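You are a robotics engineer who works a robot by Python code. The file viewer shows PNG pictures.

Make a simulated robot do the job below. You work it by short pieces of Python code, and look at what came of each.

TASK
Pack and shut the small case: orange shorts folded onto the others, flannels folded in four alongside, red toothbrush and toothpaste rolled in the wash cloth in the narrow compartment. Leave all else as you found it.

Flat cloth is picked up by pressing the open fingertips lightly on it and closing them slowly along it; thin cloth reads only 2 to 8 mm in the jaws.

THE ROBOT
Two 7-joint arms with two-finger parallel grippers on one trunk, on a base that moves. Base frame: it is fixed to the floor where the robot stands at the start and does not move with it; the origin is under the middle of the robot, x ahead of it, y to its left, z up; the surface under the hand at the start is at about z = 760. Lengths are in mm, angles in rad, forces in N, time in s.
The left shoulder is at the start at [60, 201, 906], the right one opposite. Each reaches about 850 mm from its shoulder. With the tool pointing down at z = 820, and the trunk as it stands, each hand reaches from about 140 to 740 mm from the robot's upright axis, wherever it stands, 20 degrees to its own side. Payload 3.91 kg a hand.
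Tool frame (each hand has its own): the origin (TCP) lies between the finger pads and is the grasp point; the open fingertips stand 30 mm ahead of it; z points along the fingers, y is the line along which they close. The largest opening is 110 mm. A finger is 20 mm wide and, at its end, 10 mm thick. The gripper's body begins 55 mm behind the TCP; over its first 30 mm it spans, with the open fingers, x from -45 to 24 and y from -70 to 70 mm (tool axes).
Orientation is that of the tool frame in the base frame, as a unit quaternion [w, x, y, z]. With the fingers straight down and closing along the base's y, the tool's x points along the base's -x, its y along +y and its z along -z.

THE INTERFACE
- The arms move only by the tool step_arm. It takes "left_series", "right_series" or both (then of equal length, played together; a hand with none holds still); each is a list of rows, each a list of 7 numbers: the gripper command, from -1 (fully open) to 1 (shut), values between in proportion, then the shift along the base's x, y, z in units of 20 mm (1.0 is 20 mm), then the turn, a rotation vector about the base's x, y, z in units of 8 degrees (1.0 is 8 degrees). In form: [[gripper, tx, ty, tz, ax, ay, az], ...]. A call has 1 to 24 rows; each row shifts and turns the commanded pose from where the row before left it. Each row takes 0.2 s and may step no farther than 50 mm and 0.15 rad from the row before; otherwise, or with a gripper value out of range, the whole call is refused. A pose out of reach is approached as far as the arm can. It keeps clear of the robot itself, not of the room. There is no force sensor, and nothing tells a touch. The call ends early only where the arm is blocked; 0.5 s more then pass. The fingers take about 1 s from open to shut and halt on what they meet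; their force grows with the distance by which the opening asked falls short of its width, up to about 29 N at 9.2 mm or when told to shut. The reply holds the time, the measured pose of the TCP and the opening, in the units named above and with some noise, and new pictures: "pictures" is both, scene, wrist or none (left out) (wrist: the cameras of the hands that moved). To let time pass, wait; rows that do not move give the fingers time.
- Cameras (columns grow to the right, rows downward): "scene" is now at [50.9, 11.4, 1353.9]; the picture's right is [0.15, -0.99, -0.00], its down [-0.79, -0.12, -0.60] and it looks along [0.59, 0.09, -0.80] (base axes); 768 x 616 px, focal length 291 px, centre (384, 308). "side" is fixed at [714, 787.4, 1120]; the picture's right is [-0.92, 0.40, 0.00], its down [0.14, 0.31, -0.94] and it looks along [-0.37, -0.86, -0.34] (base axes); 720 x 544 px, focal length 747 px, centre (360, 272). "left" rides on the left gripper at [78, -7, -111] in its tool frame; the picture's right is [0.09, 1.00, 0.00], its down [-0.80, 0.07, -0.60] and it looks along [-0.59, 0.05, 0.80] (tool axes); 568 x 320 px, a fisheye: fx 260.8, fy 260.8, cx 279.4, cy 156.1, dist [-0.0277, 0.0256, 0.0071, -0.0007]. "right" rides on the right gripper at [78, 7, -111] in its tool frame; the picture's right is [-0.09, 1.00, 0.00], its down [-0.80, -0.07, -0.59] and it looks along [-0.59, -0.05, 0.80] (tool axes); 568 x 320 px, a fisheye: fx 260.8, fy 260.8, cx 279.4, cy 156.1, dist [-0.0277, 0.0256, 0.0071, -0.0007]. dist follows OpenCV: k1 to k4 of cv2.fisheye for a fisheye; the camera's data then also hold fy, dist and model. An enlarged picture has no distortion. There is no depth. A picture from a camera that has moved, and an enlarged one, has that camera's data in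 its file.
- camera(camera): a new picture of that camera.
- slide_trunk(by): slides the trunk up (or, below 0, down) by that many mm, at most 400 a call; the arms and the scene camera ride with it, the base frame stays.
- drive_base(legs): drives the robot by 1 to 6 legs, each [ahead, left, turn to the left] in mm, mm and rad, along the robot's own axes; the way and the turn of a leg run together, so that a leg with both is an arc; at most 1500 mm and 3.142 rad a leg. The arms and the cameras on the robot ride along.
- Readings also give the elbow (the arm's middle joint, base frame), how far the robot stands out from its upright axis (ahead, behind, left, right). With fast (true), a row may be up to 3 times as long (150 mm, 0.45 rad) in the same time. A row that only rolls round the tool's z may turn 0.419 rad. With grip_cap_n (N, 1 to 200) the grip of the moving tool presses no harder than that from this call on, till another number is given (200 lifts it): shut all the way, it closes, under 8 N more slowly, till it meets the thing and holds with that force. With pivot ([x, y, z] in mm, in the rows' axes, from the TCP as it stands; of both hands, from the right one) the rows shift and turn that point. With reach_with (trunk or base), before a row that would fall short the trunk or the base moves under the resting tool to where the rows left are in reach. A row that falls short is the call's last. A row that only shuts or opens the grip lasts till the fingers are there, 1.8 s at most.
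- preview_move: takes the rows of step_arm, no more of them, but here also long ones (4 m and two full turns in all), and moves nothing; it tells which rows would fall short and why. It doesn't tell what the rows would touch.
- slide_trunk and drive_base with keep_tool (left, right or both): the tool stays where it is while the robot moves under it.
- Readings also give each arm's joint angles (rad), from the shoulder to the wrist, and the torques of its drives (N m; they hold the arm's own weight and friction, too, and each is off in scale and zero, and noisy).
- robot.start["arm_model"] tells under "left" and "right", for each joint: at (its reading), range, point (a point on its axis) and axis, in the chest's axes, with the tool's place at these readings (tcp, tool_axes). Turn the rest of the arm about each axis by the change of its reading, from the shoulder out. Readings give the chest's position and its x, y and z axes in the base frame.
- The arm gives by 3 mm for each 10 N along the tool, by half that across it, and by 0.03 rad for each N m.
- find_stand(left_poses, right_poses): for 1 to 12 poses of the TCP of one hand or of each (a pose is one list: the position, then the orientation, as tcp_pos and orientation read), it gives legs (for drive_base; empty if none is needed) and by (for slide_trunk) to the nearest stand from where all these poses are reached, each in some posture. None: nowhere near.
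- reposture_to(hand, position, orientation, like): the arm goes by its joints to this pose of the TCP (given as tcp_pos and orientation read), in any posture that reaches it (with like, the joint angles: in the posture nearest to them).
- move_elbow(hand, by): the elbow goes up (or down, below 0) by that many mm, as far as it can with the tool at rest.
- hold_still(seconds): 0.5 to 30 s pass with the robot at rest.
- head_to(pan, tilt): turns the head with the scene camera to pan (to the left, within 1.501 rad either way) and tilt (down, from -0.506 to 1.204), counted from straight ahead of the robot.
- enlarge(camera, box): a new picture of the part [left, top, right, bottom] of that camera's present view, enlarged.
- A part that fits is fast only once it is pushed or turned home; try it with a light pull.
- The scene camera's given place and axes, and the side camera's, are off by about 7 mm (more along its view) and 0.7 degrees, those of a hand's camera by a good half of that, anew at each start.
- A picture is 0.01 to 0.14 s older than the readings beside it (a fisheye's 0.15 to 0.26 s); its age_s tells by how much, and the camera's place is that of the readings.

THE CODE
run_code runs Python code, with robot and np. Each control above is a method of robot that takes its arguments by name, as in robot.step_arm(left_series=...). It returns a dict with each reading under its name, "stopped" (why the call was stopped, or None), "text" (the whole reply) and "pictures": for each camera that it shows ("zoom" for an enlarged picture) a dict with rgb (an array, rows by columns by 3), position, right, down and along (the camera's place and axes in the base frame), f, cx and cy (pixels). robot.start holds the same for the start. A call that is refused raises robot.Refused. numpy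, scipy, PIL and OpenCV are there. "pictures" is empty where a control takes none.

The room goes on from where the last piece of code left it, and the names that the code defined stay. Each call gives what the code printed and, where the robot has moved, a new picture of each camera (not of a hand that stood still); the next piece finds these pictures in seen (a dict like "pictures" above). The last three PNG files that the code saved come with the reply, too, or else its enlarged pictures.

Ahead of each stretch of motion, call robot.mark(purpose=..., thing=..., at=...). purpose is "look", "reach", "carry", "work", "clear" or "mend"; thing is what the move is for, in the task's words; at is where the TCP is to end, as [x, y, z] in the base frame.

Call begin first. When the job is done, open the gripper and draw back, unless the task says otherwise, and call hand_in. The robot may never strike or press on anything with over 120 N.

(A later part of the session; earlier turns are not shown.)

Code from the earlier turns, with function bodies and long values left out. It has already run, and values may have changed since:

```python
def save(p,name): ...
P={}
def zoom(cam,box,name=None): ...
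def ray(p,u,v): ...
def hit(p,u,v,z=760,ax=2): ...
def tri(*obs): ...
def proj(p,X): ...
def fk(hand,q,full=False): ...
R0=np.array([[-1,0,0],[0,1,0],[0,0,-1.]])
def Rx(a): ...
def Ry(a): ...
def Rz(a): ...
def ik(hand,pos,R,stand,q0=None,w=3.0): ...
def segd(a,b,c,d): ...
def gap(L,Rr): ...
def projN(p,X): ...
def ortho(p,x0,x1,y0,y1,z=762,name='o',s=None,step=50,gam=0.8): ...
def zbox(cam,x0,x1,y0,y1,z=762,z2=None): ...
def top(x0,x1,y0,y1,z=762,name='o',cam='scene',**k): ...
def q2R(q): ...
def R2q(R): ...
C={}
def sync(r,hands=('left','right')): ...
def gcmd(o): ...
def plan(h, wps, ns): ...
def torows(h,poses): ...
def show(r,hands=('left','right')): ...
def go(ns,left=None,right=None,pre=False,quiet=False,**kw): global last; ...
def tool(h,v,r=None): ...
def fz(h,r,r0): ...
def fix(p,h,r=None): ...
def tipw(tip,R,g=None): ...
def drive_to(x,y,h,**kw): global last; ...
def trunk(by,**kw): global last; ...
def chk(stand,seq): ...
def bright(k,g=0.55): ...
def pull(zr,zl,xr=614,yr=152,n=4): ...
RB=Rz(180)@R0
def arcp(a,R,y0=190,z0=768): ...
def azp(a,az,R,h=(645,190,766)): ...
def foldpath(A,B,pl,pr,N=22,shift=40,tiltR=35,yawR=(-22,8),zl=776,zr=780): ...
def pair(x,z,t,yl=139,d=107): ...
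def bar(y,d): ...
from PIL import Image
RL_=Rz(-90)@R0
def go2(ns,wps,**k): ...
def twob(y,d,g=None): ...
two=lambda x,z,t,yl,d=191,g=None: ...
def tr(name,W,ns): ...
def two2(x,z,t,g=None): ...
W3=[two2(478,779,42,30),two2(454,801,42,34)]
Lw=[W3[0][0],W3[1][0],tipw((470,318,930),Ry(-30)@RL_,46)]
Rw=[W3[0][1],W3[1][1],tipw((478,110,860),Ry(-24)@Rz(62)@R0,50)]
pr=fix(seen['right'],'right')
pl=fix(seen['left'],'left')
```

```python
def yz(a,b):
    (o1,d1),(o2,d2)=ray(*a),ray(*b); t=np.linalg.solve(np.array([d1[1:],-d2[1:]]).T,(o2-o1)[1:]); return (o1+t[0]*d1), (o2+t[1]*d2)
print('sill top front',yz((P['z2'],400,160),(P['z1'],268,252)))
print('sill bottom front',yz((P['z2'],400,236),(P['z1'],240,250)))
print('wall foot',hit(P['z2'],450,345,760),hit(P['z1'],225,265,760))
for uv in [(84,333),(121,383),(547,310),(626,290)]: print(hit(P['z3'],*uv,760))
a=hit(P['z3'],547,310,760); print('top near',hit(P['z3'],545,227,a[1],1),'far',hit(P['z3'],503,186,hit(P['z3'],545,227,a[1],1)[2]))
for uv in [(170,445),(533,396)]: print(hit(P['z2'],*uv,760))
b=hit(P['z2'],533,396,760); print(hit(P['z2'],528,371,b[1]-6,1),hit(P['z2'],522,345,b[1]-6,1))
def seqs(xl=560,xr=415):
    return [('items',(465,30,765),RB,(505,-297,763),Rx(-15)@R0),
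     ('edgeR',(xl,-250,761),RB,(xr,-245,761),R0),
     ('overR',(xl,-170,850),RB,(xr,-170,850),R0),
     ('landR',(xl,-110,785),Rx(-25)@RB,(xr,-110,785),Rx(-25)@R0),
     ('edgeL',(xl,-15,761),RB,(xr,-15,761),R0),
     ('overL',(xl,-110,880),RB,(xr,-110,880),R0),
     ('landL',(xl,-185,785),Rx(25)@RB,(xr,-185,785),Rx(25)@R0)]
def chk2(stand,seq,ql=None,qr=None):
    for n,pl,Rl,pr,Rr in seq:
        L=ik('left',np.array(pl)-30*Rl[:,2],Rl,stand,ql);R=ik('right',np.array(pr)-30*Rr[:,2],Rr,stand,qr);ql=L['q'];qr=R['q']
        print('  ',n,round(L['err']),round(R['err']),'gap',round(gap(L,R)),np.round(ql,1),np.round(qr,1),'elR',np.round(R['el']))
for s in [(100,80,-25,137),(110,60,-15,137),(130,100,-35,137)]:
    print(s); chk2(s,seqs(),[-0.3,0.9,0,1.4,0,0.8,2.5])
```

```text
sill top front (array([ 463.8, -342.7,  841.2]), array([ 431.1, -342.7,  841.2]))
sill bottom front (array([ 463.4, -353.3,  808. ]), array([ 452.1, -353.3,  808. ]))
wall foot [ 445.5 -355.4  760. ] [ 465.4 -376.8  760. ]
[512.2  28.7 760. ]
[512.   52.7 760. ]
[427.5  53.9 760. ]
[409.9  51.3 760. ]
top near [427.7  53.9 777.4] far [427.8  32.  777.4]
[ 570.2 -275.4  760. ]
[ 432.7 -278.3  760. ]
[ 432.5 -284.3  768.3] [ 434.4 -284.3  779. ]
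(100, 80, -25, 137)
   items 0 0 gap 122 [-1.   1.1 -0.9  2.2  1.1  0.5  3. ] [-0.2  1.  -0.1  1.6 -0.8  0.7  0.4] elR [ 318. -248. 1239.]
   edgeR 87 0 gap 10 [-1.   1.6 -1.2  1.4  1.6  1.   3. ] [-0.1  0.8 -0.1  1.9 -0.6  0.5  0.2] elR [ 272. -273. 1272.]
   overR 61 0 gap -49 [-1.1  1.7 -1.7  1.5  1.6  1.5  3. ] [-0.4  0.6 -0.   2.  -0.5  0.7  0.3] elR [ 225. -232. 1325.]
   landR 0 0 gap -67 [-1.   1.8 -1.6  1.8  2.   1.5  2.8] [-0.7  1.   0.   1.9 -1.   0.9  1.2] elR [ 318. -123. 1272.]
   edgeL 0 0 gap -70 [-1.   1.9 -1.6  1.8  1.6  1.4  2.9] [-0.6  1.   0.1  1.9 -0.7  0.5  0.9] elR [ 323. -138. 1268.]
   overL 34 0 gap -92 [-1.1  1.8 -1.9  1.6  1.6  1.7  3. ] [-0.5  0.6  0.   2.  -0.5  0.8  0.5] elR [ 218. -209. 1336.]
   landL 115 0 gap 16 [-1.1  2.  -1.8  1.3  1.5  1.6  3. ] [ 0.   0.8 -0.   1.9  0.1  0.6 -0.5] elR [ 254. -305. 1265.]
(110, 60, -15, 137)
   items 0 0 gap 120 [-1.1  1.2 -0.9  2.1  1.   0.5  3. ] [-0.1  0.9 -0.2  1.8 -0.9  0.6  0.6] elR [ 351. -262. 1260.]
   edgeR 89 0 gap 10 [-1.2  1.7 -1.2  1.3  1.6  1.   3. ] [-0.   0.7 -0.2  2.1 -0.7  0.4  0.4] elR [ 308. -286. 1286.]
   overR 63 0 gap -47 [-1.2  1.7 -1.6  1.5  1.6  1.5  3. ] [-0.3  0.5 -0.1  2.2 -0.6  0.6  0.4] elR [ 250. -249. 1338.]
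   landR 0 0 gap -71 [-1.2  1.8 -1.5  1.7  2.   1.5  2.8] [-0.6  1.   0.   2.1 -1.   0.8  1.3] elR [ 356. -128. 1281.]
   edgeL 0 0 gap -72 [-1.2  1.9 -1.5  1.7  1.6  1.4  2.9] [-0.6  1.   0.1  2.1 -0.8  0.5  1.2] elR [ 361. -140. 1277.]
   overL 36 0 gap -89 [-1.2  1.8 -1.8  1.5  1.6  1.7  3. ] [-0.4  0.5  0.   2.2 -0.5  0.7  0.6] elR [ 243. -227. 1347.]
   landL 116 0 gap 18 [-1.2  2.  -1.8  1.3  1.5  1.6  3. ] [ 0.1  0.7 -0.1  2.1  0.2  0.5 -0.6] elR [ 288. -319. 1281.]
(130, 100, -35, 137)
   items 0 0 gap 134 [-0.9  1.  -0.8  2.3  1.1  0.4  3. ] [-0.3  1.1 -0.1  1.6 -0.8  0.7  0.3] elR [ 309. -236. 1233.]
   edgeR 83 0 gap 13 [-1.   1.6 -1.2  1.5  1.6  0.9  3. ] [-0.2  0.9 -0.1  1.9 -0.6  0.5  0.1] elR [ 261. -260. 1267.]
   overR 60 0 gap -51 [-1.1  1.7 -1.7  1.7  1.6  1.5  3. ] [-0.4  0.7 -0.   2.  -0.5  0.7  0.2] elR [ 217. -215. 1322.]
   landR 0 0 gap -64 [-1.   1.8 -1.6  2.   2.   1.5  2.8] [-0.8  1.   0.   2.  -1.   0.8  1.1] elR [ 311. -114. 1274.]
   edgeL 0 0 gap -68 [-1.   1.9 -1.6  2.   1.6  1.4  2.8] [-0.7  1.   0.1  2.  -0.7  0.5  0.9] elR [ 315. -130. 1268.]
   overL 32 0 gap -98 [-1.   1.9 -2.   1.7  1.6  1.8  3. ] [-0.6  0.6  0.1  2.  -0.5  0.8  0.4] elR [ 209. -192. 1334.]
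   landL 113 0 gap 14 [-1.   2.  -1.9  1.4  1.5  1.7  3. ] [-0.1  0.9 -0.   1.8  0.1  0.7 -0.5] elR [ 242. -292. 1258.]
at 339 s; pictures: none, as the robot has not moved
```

```python
for s in [(100,80,-25,137),(110,60,-15,137),(130,100,-35,137),(130,60,0,137)]:
    print(s); chk2(s,seqs(),[-0.3,0.9,0,1.4,0,0.8,-2.3])
```

```text
(100, 80, -25, 137)
   items 0 0 gap 139 [-0.3  0.8 -0.1  2.2 -0.8  0.4 -1.7] [-0.2  1.  -0.1  1.6 -0.8  0.7  0.4] elR [ 318. -248. 1239.]
   edgeR 0 0 gap 15 [-0.5  1.4 -0.   0.9 -0.3  1.  -2. ] [-0.1  0.8 -0.1  1.9 -0.6  0.5  0.2] elR [ 272. -273. 1272.]
   overR 0 0 gap 15 [-0.5  1.  -0.   1.3 -0.3  1.  -2. ] [-0.4  0.6 -0.   2.  -0.5  0.7  0.3] elR [ 225. -232. 1325.]
   landR 0 0 gap 15 [-0.2  0.9  0.   1.8  0.1  0.3 -2.6] [-0.7  1.   0.   1.9 -1.   0.9  1.2] elR [ 318. -123. 1272.]
   edgeL 0 0 gap 15 [-0.2  0.9 -0.1  1.8 -0.5  0.6 -2.1] [-0.6  1.   0.1  1.9 -0.7  0.5  0.9] elR [ 323. -138. 1268.]
   overL 0 0 gap 15 [-0.4  0.8 -0.   1.5 -0.4  1.  -2.1] [-0.5  0.6  0.   2.  -0.5  0.8  0.5] elR [ 218. -209. 1336.]
   landL 0 0 gap 15 [-0.5  1.5 -0.   0.7 -0.5  1.6 -2. ] [ 0.   0.8 -0.   1.9  0.1  0.6 -0.5] elR [ 254. -305. 1265.]
(110, 60, -15, 137)
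   items 0 0 gap 139 [-0.4  0.9 -0.1  2.1 -0.7  0.4 -1.8] [-0.1  0.9 -0.2  1.8 -0.9  0.6  0.6] elR [ 351. -262. 1260.]
   edgeR 0 0 gap 15 [-0.6  1.5  0.   0.8 -0.3  1.1 -2. ] [-0.   0.7 -0.2  2.1 -0.7  0.4  0.4] elR [ 308. -286. 1286.]
   overR 0 0 gap 15 [-0.6  1.1  0.   1.2 -0.3  1.  -2.1] [-0.3  0.5 -0.1  2.2 -0.6  0.6  0.4] elR [ 250. -249. 1338.]
   landR 0 0 gap 15 [-0.3  1.   0.   1.7  0.   0.3 -2.6] [-0.6  1.   0.   2.1 -1.   0.8  1.3] elR [ 356. -128. 1281.]
   edgeL 0 0 gap 15 [-0.4  1.  -0.1  1.7 -0.5  0.6 -2.1] [-0.6  1.   0.1  2.1 -0.8  0.5  1.2] elR [ 361. -140. 1277.]
   overL 0 0 gap 15 [-0.5  0.9  0.   1.4 -0.4  1.  -2.1] [-0.4  0.5  0.   2.2 -0.5  0.7  0.6] elR [ 243. -227. 1347.]
   landL 0 0 gap 15 [-0.7  1.6  0.   0.6 -0.5  1.6 -2. ] [ 0.1  0.7 -0.1  2.1  0.2  0.5 -0.6] elR [ 288. -319. 1281.]
(130, 100, -35, 137)
   items 0 0 gap 139 [-0.3  0.8 -0.2  2.3 -1.   0.3 -1.3] [-0.3  1.1 -0.1  1.6 -0.8  0.7  0.3] elR [ 309. -236. 1233.]
   edgeR 0 0 gap 15 [-0.4  1.3 -0.   1.1 -0.3  0.9 -1.9] [-0.2  0.9 -0.1  1.9 -0.6  0.5  0.1] elR [ 261. -260. 1267.]
   overR 0 0 gap 15 [-0.4  0.9 -0.1  1.5 -0.4  0.9 -1.9] [-0.4  0.7 -0.   2.  -0.5  0.7  0.2] elR [ 217. -215. 1322.]
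   landR 0 0 gap 15 [-0.1  0.8  0.   2.  -0.1  0.1 -2.4] [-0.8  1.   0.   2.  -1.   0.8  1.1] elR [ 311. -114. 1274.]
   edgeL 0 0 gap 15 [-0.1  0.8 -0.1  2.  -0.7  0.5 -1.8] [-0.7  1.   0.1  2.  -0.7  0.5  0.9] elR [ 315. -130. 1268.]
   overL 0 0 gap 15 [-0.3  0.7  0.   1.7 -0.4  0.9 -1.9] [-0.6  0.6  0.1  2.  -0.5  0.8  0.4] elR [ 209. -192. 1334.]
   landL 0 0 gap 15 [-0.4  1.4  0.   0.9 -0.5  1.5 -1.8] [-0.1  0.9 -0.   1.8  0.1  0.7 -0.5] elR [ 242. -292. 1258.]
(130, 60, 0, 137)
   items 0 0 gap 139 [-0.6  1.   0.   2.  -0.7  0.5 -1.9] [ 0.1  0.7 -0.2  2.1 -1.1  0.5  0.7] elR [ 399. -257. 1283.]
   edgeR 0 0 gap 8 [-0.9  1.7  0.1  0.5 -0.3  1.3 -2.1] [ 0.2  0.5 -0.3  2.4 -1.   0.2  0.6] elR [ 360. -279. 1301.]
   overR 0 0 gap 13 [-0.8  1.3  0.1  1.  -0.3  1.1 -2.1] [-0.1  0.3 -0.1  2.4 -0.6  0.5  0.5] elR [ 275. -248. 1353.]
   landR 0 0 gap 15 [-0.5  1.1  0.1  1.6  0.   0.4 -2.6] [-0.5  0.8 -0.   2.3 -1.1  0.8  1.6] elR [ 416. -112. 1293.]
   edgeL 0 0 gap 15 [-0.6  1.1  0.   1.6 -0.5  0.7 -2.2] [-0.4  0.8 -0.   2.3 -1.2  0.3  1.6] elR [ 420. -118. 1291.]
   overL 0 0 gap 12 [-0.8  1.1  0.1  1.2 -0.3  1.1 -2.2] [-0.3  0.2 -0.   2.4 -0.5  0.7  0.7] elR [ 266. -233. 1360.]
   landL 8 0 gap 4 [-0.9  1.9  0.   0.1 -0.5  1.8 -2.2] [ 0.4  0.5 -0.2  2.3  0.4  0.4 -0.9] elR [ 337. -306. 1299.]
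at 339 s; pictures: none, as the robot has not moved
```

```python
Rp=Rz(-125)@R0
pos=tipw((470,470,980),Rp)[0]
L=ik('left',pos,Rp,(17.5,282.4,0,137),[0,0.5,0,1.8,0,0.7,-2.1]); print(L['q'],L['err'],L['el'])
robot.mark(purpose='clear',thing='purple flannel',at=[float(v) for v in pos])
try:
    r=robot.reposture_to(hand='left',position=[float(v) for v in pos],orientation=[float(v) for v in R2q(Rp)],like=[float(v) for v in L['q']])
    last=r; C['left']=[pos.copy(),Rp.copy(),46]; show(r)
except robot.Refused as e: print('refused',e)
```

```text
[-0.2  0.4  0.   1.7 -0.4  1.1 -1.8] 0.000982920401431146 [ 204.9  572.2 1343.8]
left at [470.9, 470.9, 1009.9] err [ 0.9  0.9 -0.1] rot [-0.2  0.2  0.2] open 45.5 
   q [-0.138, 0.384, 0.047, 1.705, -0.394, 1.147, -1.813] tau [-3.76, -9.75, 2.05, -5.86, -0.04, -0.02, -0.02] el [200.4, 573.0, 1342.4]
right at [463.2, 111.2, 886.5] err [-2.6  1.2 -0.9] rot [-0.2  0.2 -0.1] open 50.1 
   q [0.483, 0.646, 0.759, 2.159, -1.599, 0.775, 0.321] tau [-3.87, -11.08, 3.94, -2.77, -0.31, -0.02, -0.04] el [256.6, -100.9, 1264.8]
t 344.0 stopped None base [17.5, 282.4, -0.003] chest z 1043.8
at 344 s; pictures: scene, left, side
```

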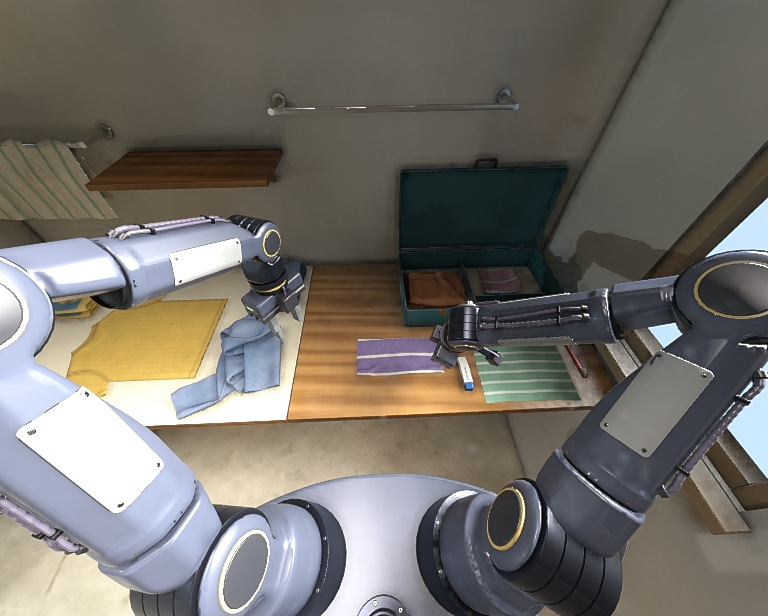

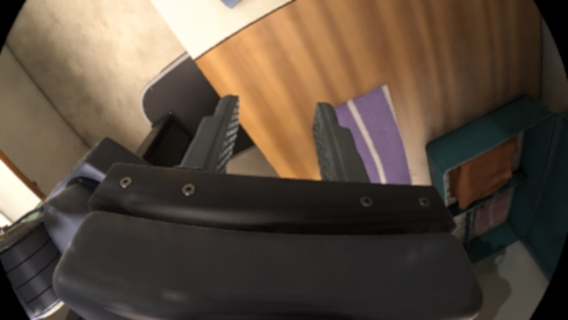

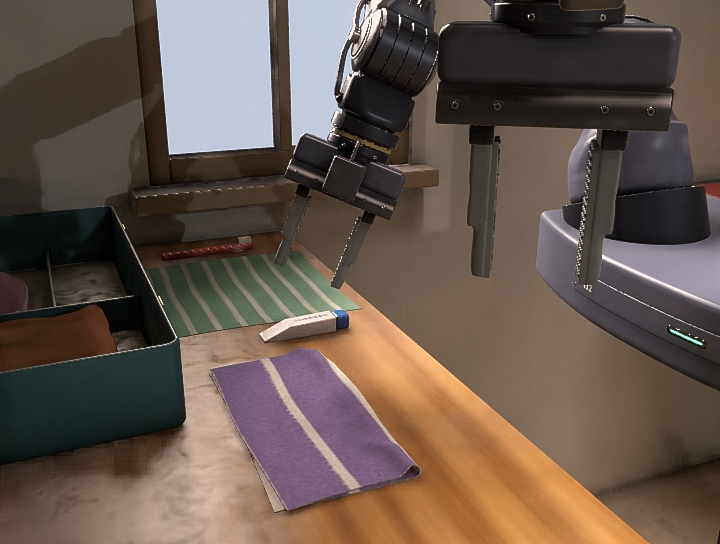

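```python
robot.mark(purpose='reach',thing='purple flannel',at=[519,213,790.5])
r=go([9,3],right=[tipw((519,210,812),R0,64),tipw((519,213,775),R0,66)]); ra=r
e=np.array(r['right_tcp_pos'])-C['right'][0]; print(e)
r=go([3],right=[tipw((519-e[0],213-e[1],760.7-e[2]),R0,66)]); print(fz('right',r,ra))
```

```text
right at [517.2, 212.5, 804.3] err [-1.8 -0.5 -0.7] rot [-0.2  0.2 -0.1] open 65.9 
   q [0.166, 1.121, 0.642, 1.564, -1.143, 1.059, 1.031] tau [-5.19, -15.67, 4.8, -1.89, 0.08, -0.02, -0.04] el [373.9, -18.4, 1166.8]
t 347.4 stopped None base [17.5, 282.4, -0.003] chest z 1043.8
[-1.8 -0.5 -0.7]
right at [519.5, 213.8, 791.6] err [-1.3  0.3  0.2] rot [-0.1  0.2 -0.1] open 65.9 
   q [0.176, 1.154, 0.644, 1.552, -1.175, 1.052, 1.04] tau [-5.6, -14.5, 4.35, -1.59, 0.16, -0.12, 0.0] el [379.0, -20.0, 1154.9]
t 348.3 stopped None base [17.5, 282.4, -0.003] chest z 1043.7
[ 0.   1.2 -2.5]
at 348 s; pictures: scene, right, side
```

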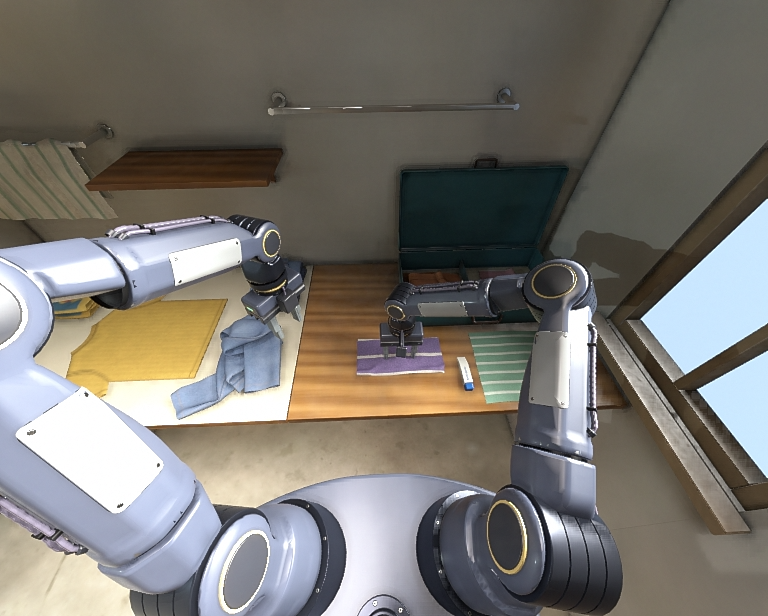

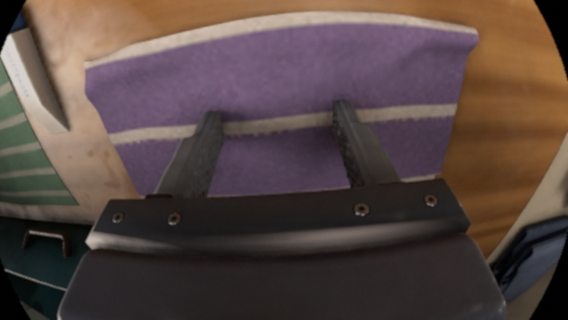

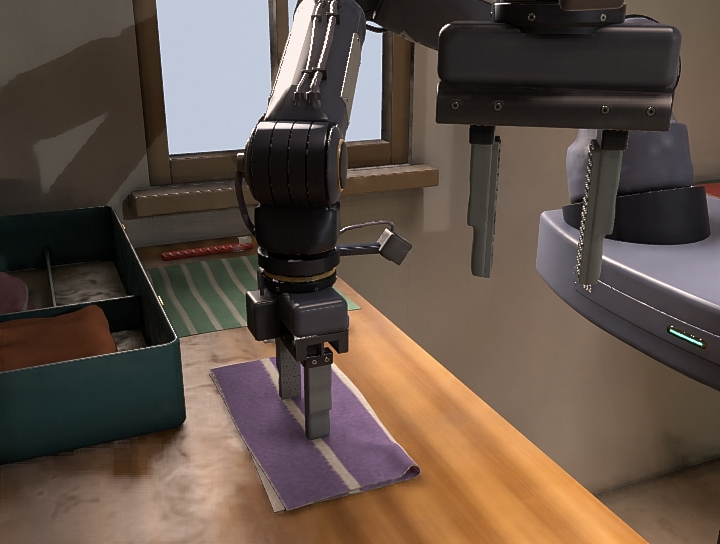

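```python
robot.mark(purpose='work',thing='purple flannel',at=[519,213,1005])
p=C['right'][0].copy()
r=go([1,14,1],right=[(p+[0,0,-0.7],R0,66),(p+[0,0,-1.2],R0,0),(None,None,0)]); print(fz('right',r,ra))
if r['right_opening']>1.5:
    r=go([3,7],right=[tipw((521,213,790),R0),tipw((560,205,975),R0)])
zoom('right',[140,0,420,200],'z2')
```

```text
right at [519.6, 214.3, 791.8] err [-1.2  0.8  1.6] rot [0.2 0.1 0. ] open 10.1 
   q [0.178, 1.152, 0.644, 1.553, -1.171, 1.044, 1.033] tau [-4.59, -13.37, 3.31, -1.63, -0.08, 0.02, -0.02] el [380.2, -18.8, 1155.8]
t 352.2 stopped None base [17.5, 282.4, -0.003] chest z 1043.7
[ 0.9  0.5 -6.3]
right at [560.9, 205.9, 1005.0] err [0.9 0.9 0. ] rot [0.2 0.1 0. ] open 9.6 
   q [0.093, 0.897, 0.833, 1.26, -0.908, 1.497, 0.794] tau [-5.55, -15.22, 4.77, -3.74, 0.04, -0.01, -0.02] el [338.3, -15.2, 1234.9]
t 355.1 stopped None base [17.5, 282.4, -0.003] chest z 1043.9
at 355 s; pictures: scene, right, side, z2.png
```

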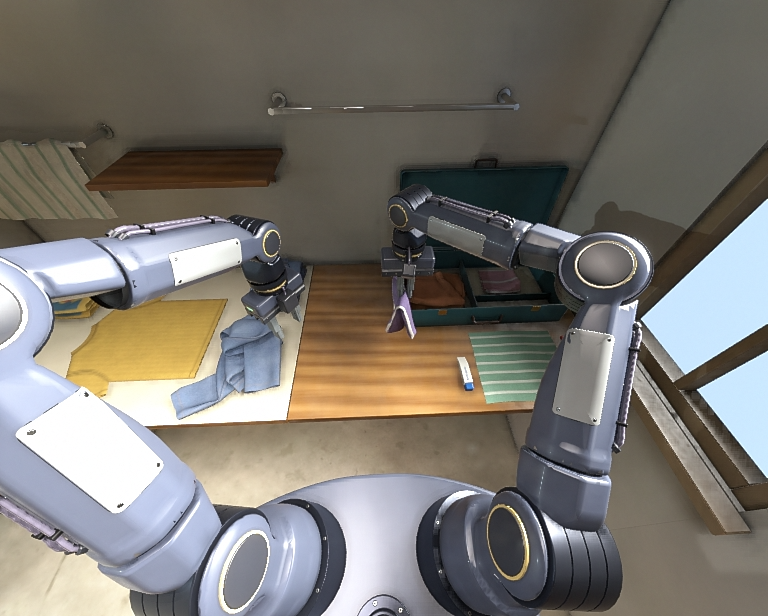

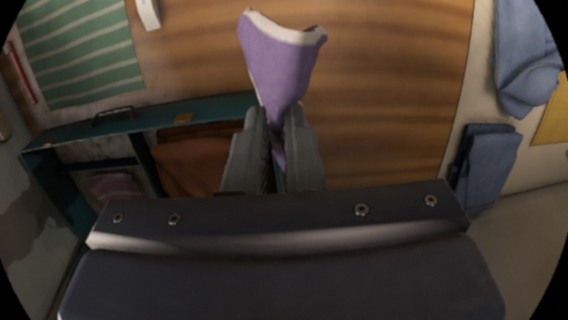

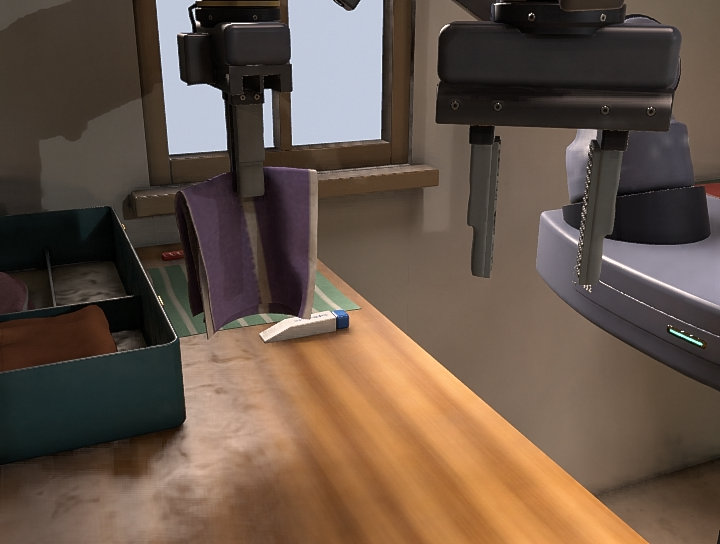

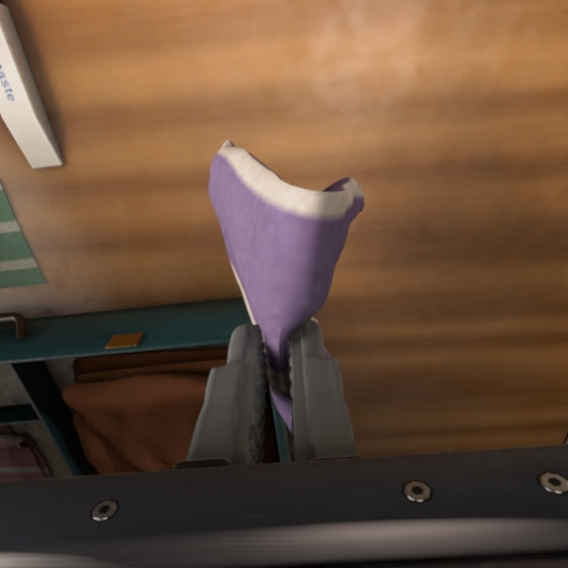

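```python
robot.mark(purpose='carry',thing='purple flannel',at=[800,-208,818])
r=drive_to(160,151,0.0)
W=[tipw((785,-10,965),Rx(3)@R0),tipw((802,-60,935),Rx(6)@R0),tipw((802,-72,897),Rx(10)@R0)]
go([4,3,3],right=W,pre=True)
r=go([4,3,3],right=W); rb=r
zoom('scene',[415,255,535,345],'z1'); bright('z1',0.6)
zoom('right',[150,0,400,170],'z2'); bright('z2',0.6)
```

```text
left at [614.6, 341.4, 1010.3] err [0. 0. 0.] rot [0. 0. 0.] open 45.5 
   q [-0.138, 0.382, 0.047, 1.707, -0.394, 1.147, -1.813] tau [-3.46, -10.34, 1.7, -5.52, 0.0, -0.04, -0.02] el [341.4, 442.7, 1343.0]
right at [706.1, 77.2, 1004.4] err [0. 0. 0.] rot [0. 0. 0.] open 9.6 
   q [0.094, 0.895, 0.833, 1.264, -0.908, 1.494, 0.794] tau [-5.71, -15.93, 4.74, -3.37, 0.1, 0.04, -0.01] el [484.9, -147.2, 1232.4]
t 357.3 stopped None base [161.2, 150.5, 0.007] chest z 1044.2
right max step 35.9 mm 0.023 rad
every row is in reach
right at [799.9, -78.3, 925.5] err [-2.1 -1.1 -1. ] rot [-0.1  0.1  0. ] open 9.3 
   q [0.365, 1.08, 0.813, 0.897, -0.885, 1.435, 0.284] tau [-6.35, -18.61, 4.37, -3.31, 0.22, 0.05, 0.0] el [501.6, -204.1, 1157.1]
t 360.4 stopped None base [161.1, 150.5, 0.009] chest z 1044.0
at 361 s; pictures: scene, right, left, side, z1.png, z2.png
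```

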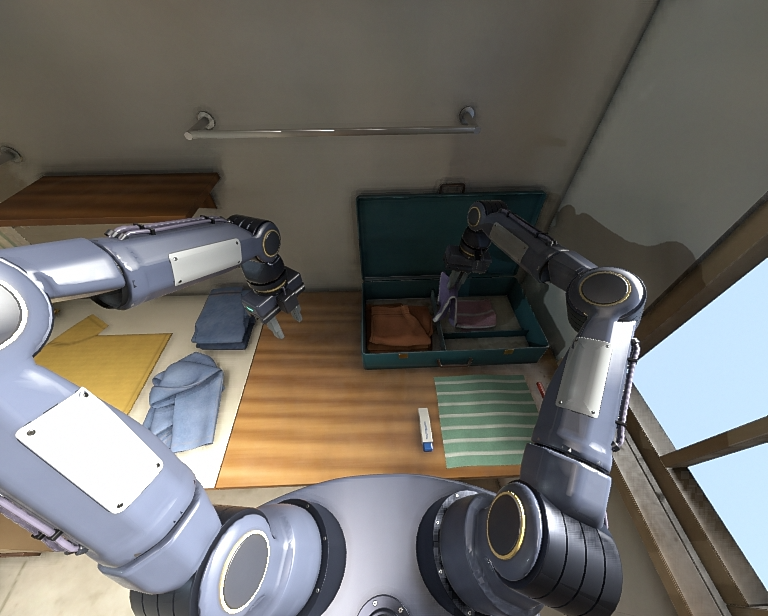

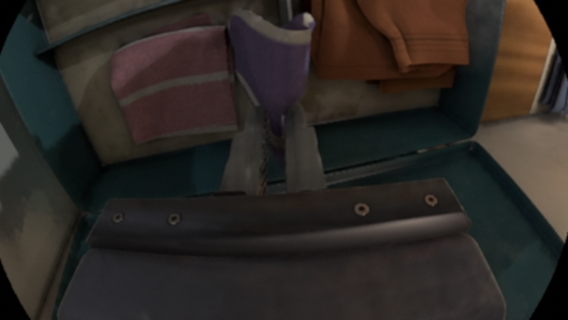

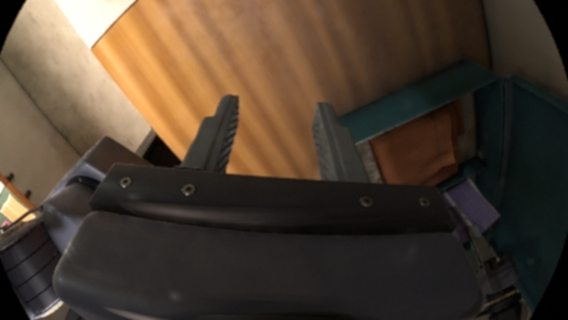

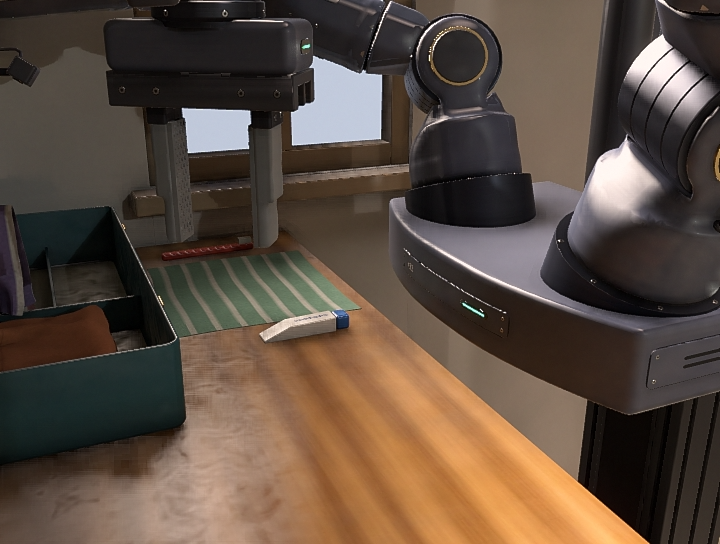

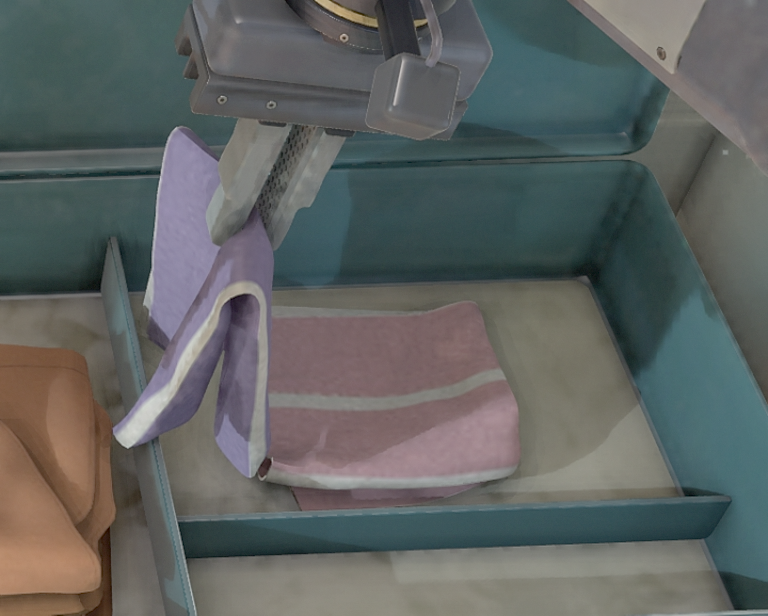

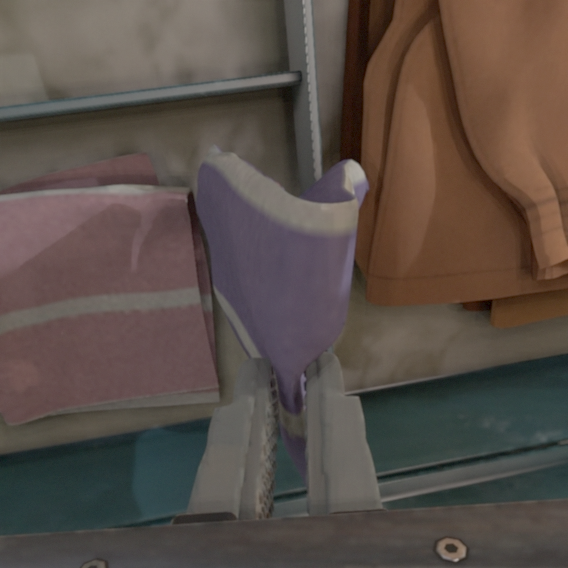

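```python
W=[tipw((803,-102,897),Rx(11)@R0),tipw((803,-112,880),Rx(13)@R0),tipw((803,-152,862),Rx(16)@R0),tipw((803,-190,828),Rx(18)@R0),tipw((803,-222,796),Rx(20)@R0)]
go([2,2,3,4,4],right=W,pre=True)
r=go([2,2,3,4,4],right=W); print(fz('right',r,rb), r['stands out'])
zoom('scene',[430,270,550,360],'z1'); bright('z1',0.6)
zoom('right',[170,0,430,200],'z2'); bright('z2',0.6)
```

```text
right max step 18.3 mm 0.017 rad
every row is in reach
right at [802.1, -233.0, 825.2] err [-0.9 -0.7  1. ] rot [-0.1  0.2  0.2] open 3.7 
   q [0.579, 1.307, 0.846, 0.496, -0.817, 1.494, -0.213] tau [-6.49, -20.3, 2.89, -2.4, 0.35, 0.03, 0.0] el [494.8, -247.6, 1064.7]
t 364.5 stopped None base [161.1, 150.5, 0.009] chest z 1043.8
[-3.1 -0.   2.7] [684.0, 287.0, 360.0, 509.0]
at 365 s; pictures: scene, right, side, z1.png, z2.png
```

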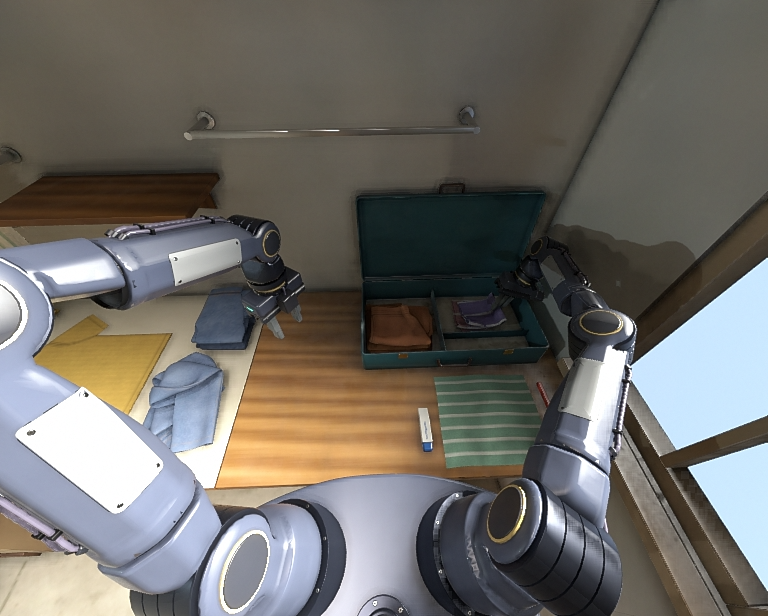

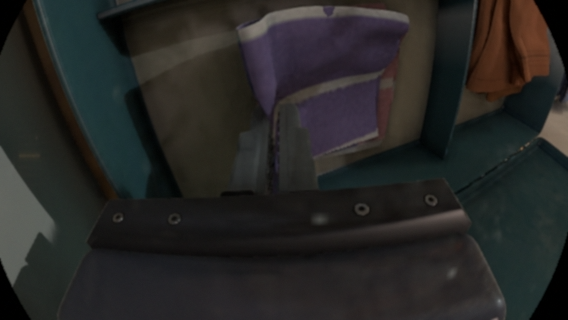

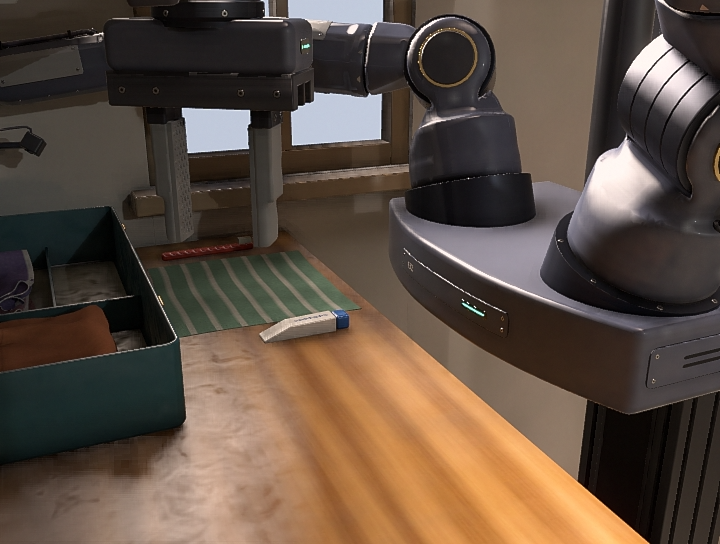

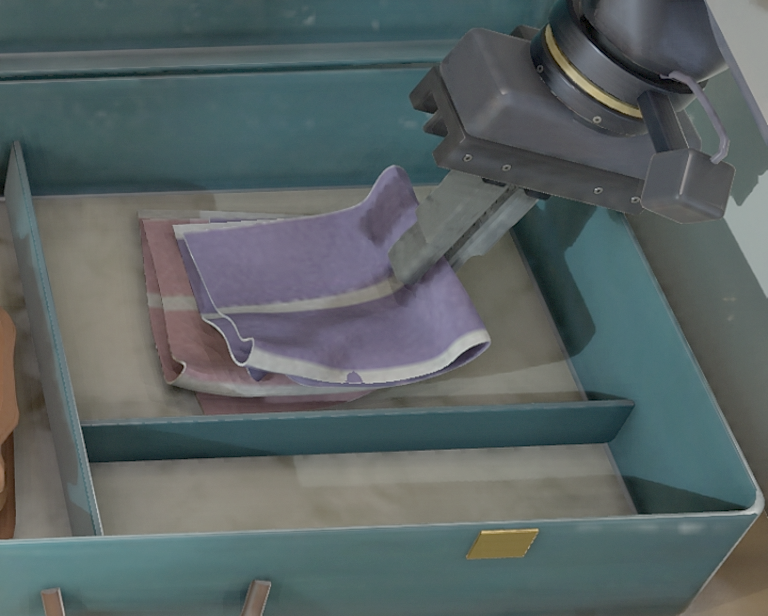

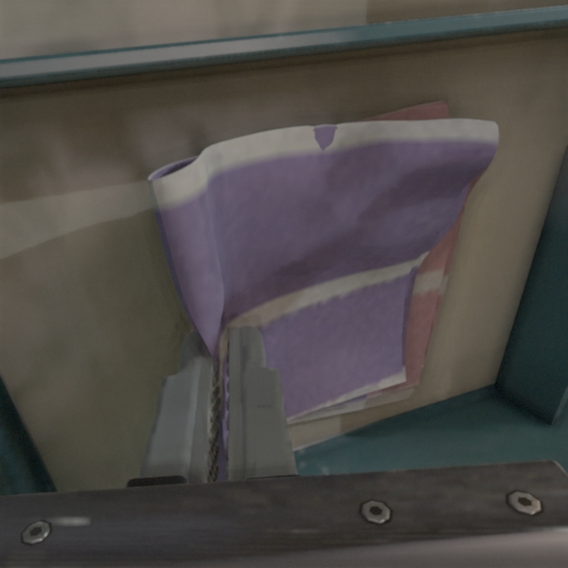

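```python
robot.mark(purpose='clear',thing='purple flannel',at=[700,-150,950])
W=[tipw((803,-228,794),Rx(17)@R0,22),tipw((803,-258,796),Rx(9)@R0,36),tipw((798,-262,835),Rx(3)@R0,46),tipw((745,-205,915),Ry(-5)@Rx(-5)@R0,46)]
r=go([4,4,3,4],right=W); print(r['stands out'])
zoom('scene',[430,270,550,360],'z1'); bright('z1',0.6)
top(690,920,-330,-30,778,'o1',step=25,gam=0.6)
zoom('side',[0,215,100,345],'z2'); bright('z2',0.6)
```

```text
right at [739.2, -203.2, 945.4] err [-3.2 -0.8  0.6] rot [ 0.1 -0.1 -0.1] open 45.7 
   q [0.606, 0.812, 0.784, 1.257, -1.025, 1.3, 0.288] tau [-5.2, -16.53, 4.74, -3.99, -0.02, 0.02, -0.07] el [424.4, -261.8, 1214.3]
t 368.0 stopped None base [161.1, 150.6, 0.009] chest z 1043.7
[617.0, 287.0, 360.0, 491.0]
o1 px->mm: x=920-row/3.333, y=-30-col/3.333
at 368 s; pictures: scene, right, side, z1.png, o1.png, z2.png
```

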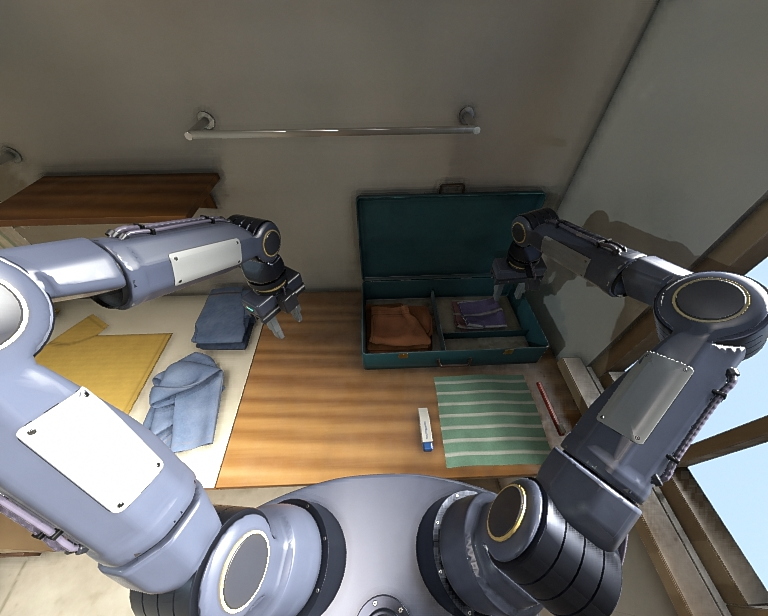

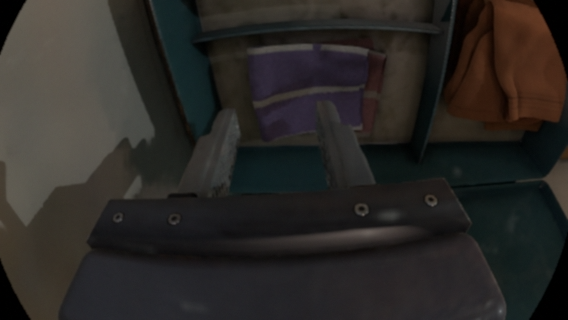

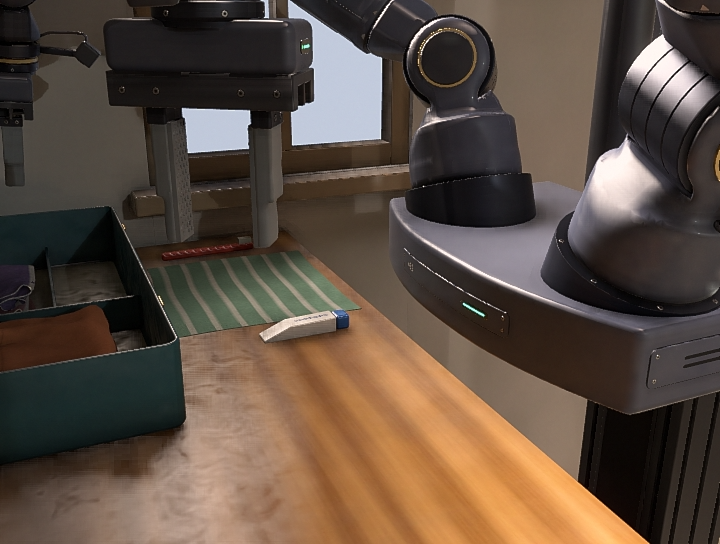

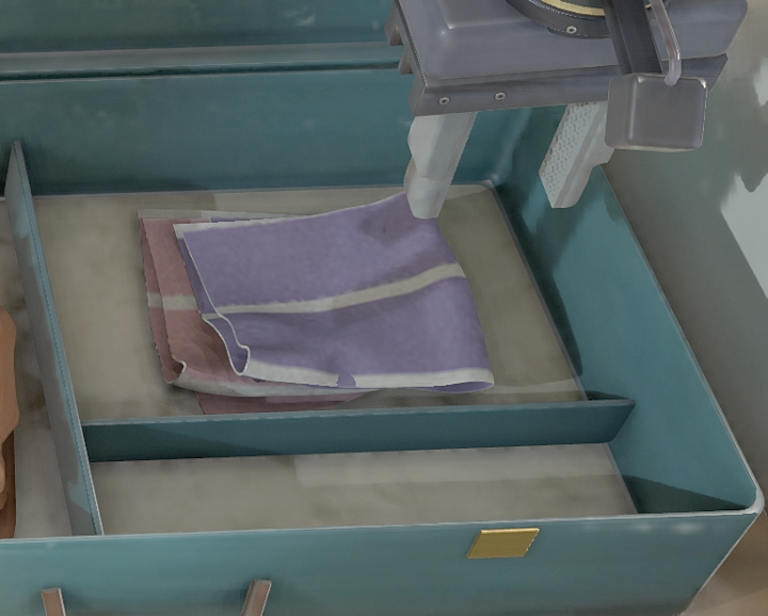

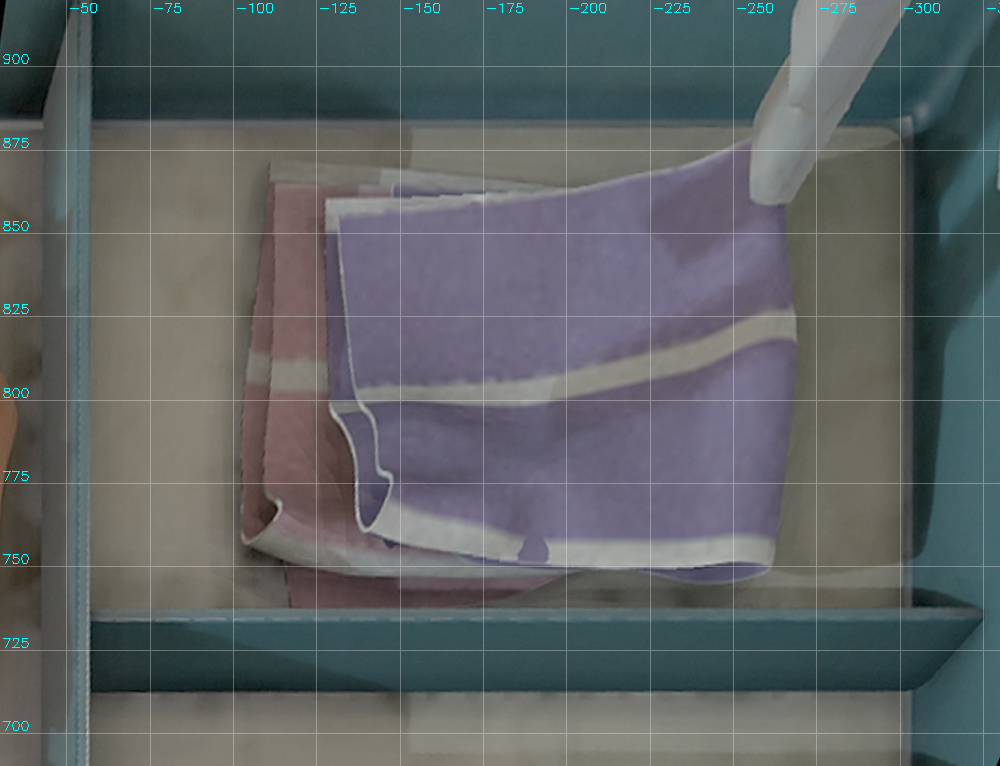

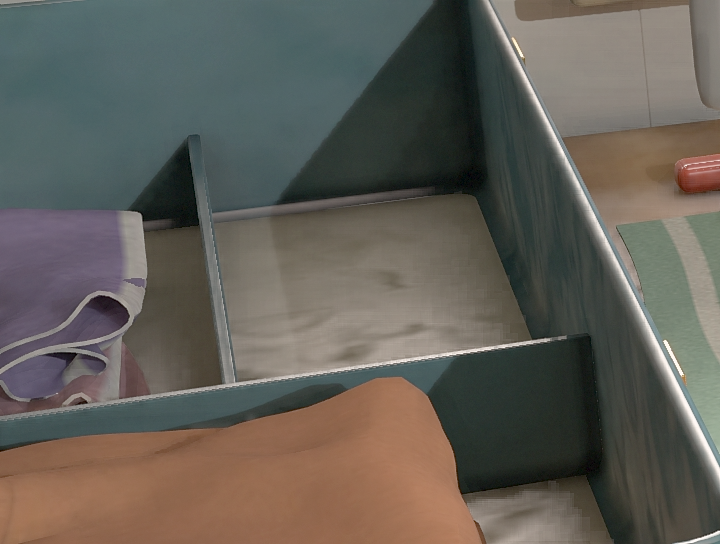

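```python
print(tri((P['z1'],244,346),(P['z2'],103,292)))
print(tri((P['z1'],492,384),(P['z2'],143,222)))
print(tri((P['z1'],182,362),(P['z2'],80,394)))
zoom('side',[0,255,50,325],'z3'); bright('z3',0.55)
zoom('scene',[450,305,495,340],'z4'); bright('z4',0.55)
zoom('right',[240,30,400,150],'z5'); bright('z5',0.55)
```

```text
(array([ 754.3, -133.8,  803.3]), [3.7, 3.7])
(array([ 743.7, -256.6,  782. ]), [2.8, 2.8])
(array([ 763. , -110.2,  782.2]), [3.2, 3.2])
at 368 s; pictures: z3.png, z4.png, z5.png
```

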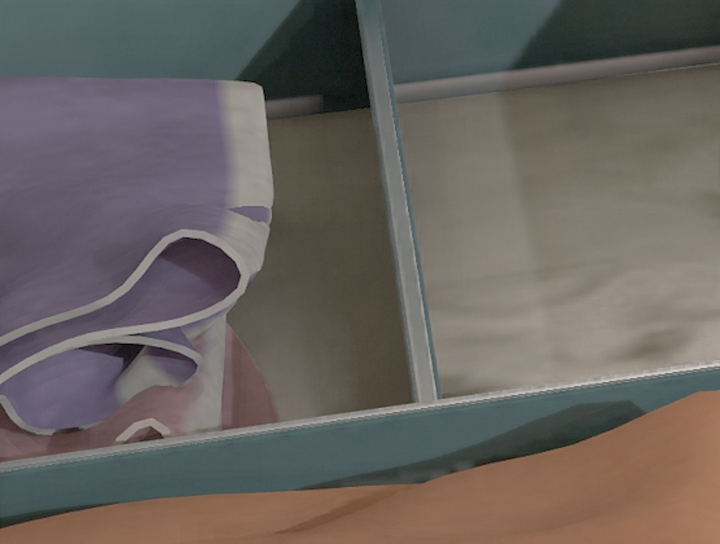

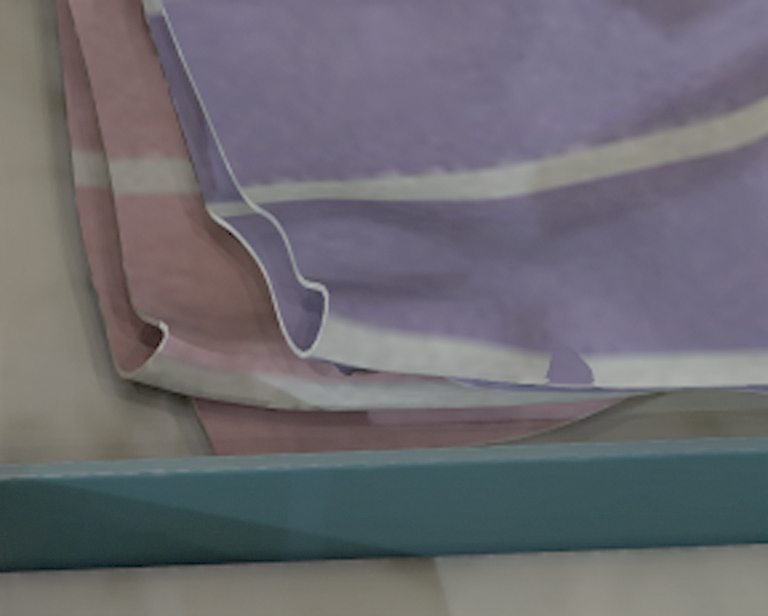

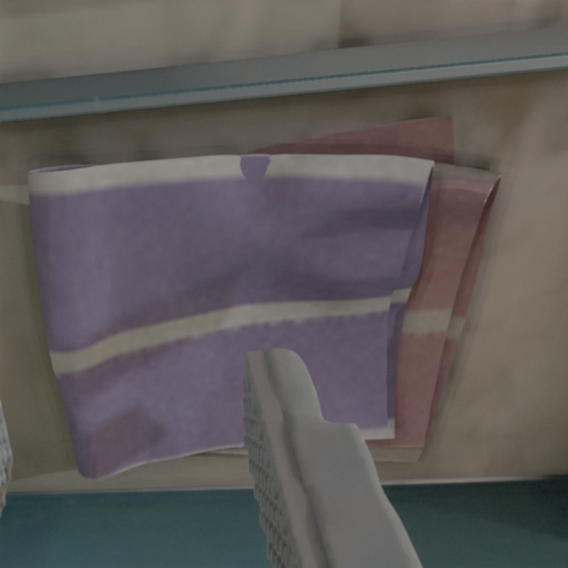

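```python
def swiv(q,hand='right'):
    a,b,pts,ax=fk(hand,np.array(q),True); s,e,w=pts[1],pts[3],pts[5]
    u=(w-s)/np.linalg.norm(w-s); up=np.array([0,0,1.])-u*u[2]; up/=np.linalg.norm(up); side=np.cross(u,up)
    d=e-s-u*((e-s)@u); return np.degrees(np.arctan2(d@side,d@up)),np.linalg.norm(d),np.linalg.norm(w-s),np.degrees(np.arctan2(u[1],u[0])),np.linalg.norm(e-s),np.linalg.norm(w-e),np.linalg.norm(a-w)
for q in ([0.606,0.812,0.784,1.257,-1.025,1.3,0.288],[0.579,1.307,0.846,0.496,-0.817,1.494,-0.213],[0.166,1.121,0.642,1.564,-1.143,1.059,1.031],[0.489,1.014,0.546,2.3,-2.628,1.051,0.578],[0.483,0.644,0.759,2.159,-1.597,0.773,0.319],[0.51,0.845,0.579,1.117,-0.824,1.187,-0.079],[-0.496,1.573,0.473,0.703,-0.829,1.234,0.972],robot.start['right_joint angles']):
    print(np.round(swiv(q)))
print(robot.start['right_elbow'],robot.start['stands out'],robot.start['right_tcp_pos'])
ps=seen['scene']
print('wall foot far',hit(ps,548,352,760),hit(ps,596,470,760))
print('corner line',hit(ps,560,188,950,0),hit(ps,660,0,950,0))
zoom('scene',[540,230,768,413],'z1')
```

```text
[ 52. 191. 526. -15. 338. 312. 205.]
[ 65.  80. 630. -24. 338. 312. 205.]
[ 53. 229. 462.  17. 338. 312. 205.]
[ 50. 295. 267.   9. 338. 312. 205.]
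[ 44. 285. 308.   6. 338. 312. 205.]
[ 45. 172. 551. -17. 338. 312. 205.]
[ 44. 112. 610.  41. 338. 312. 205.]
[ 20. 221. 477.  -3. 338. 312. 205.]
[180.1, -279.1, 1208.8] [545.0, 287.0, 326.0, 348.0] [480.2, -221.6, 929.3]
wall foot far [ 665.5 -362.4  760. ] [ 353.  -341.3  760. ]
corner line [ 950.  -358.9 1121.5] [ 950.  -380.2 1467.3]
at 368 s; pictures: z1.png
```

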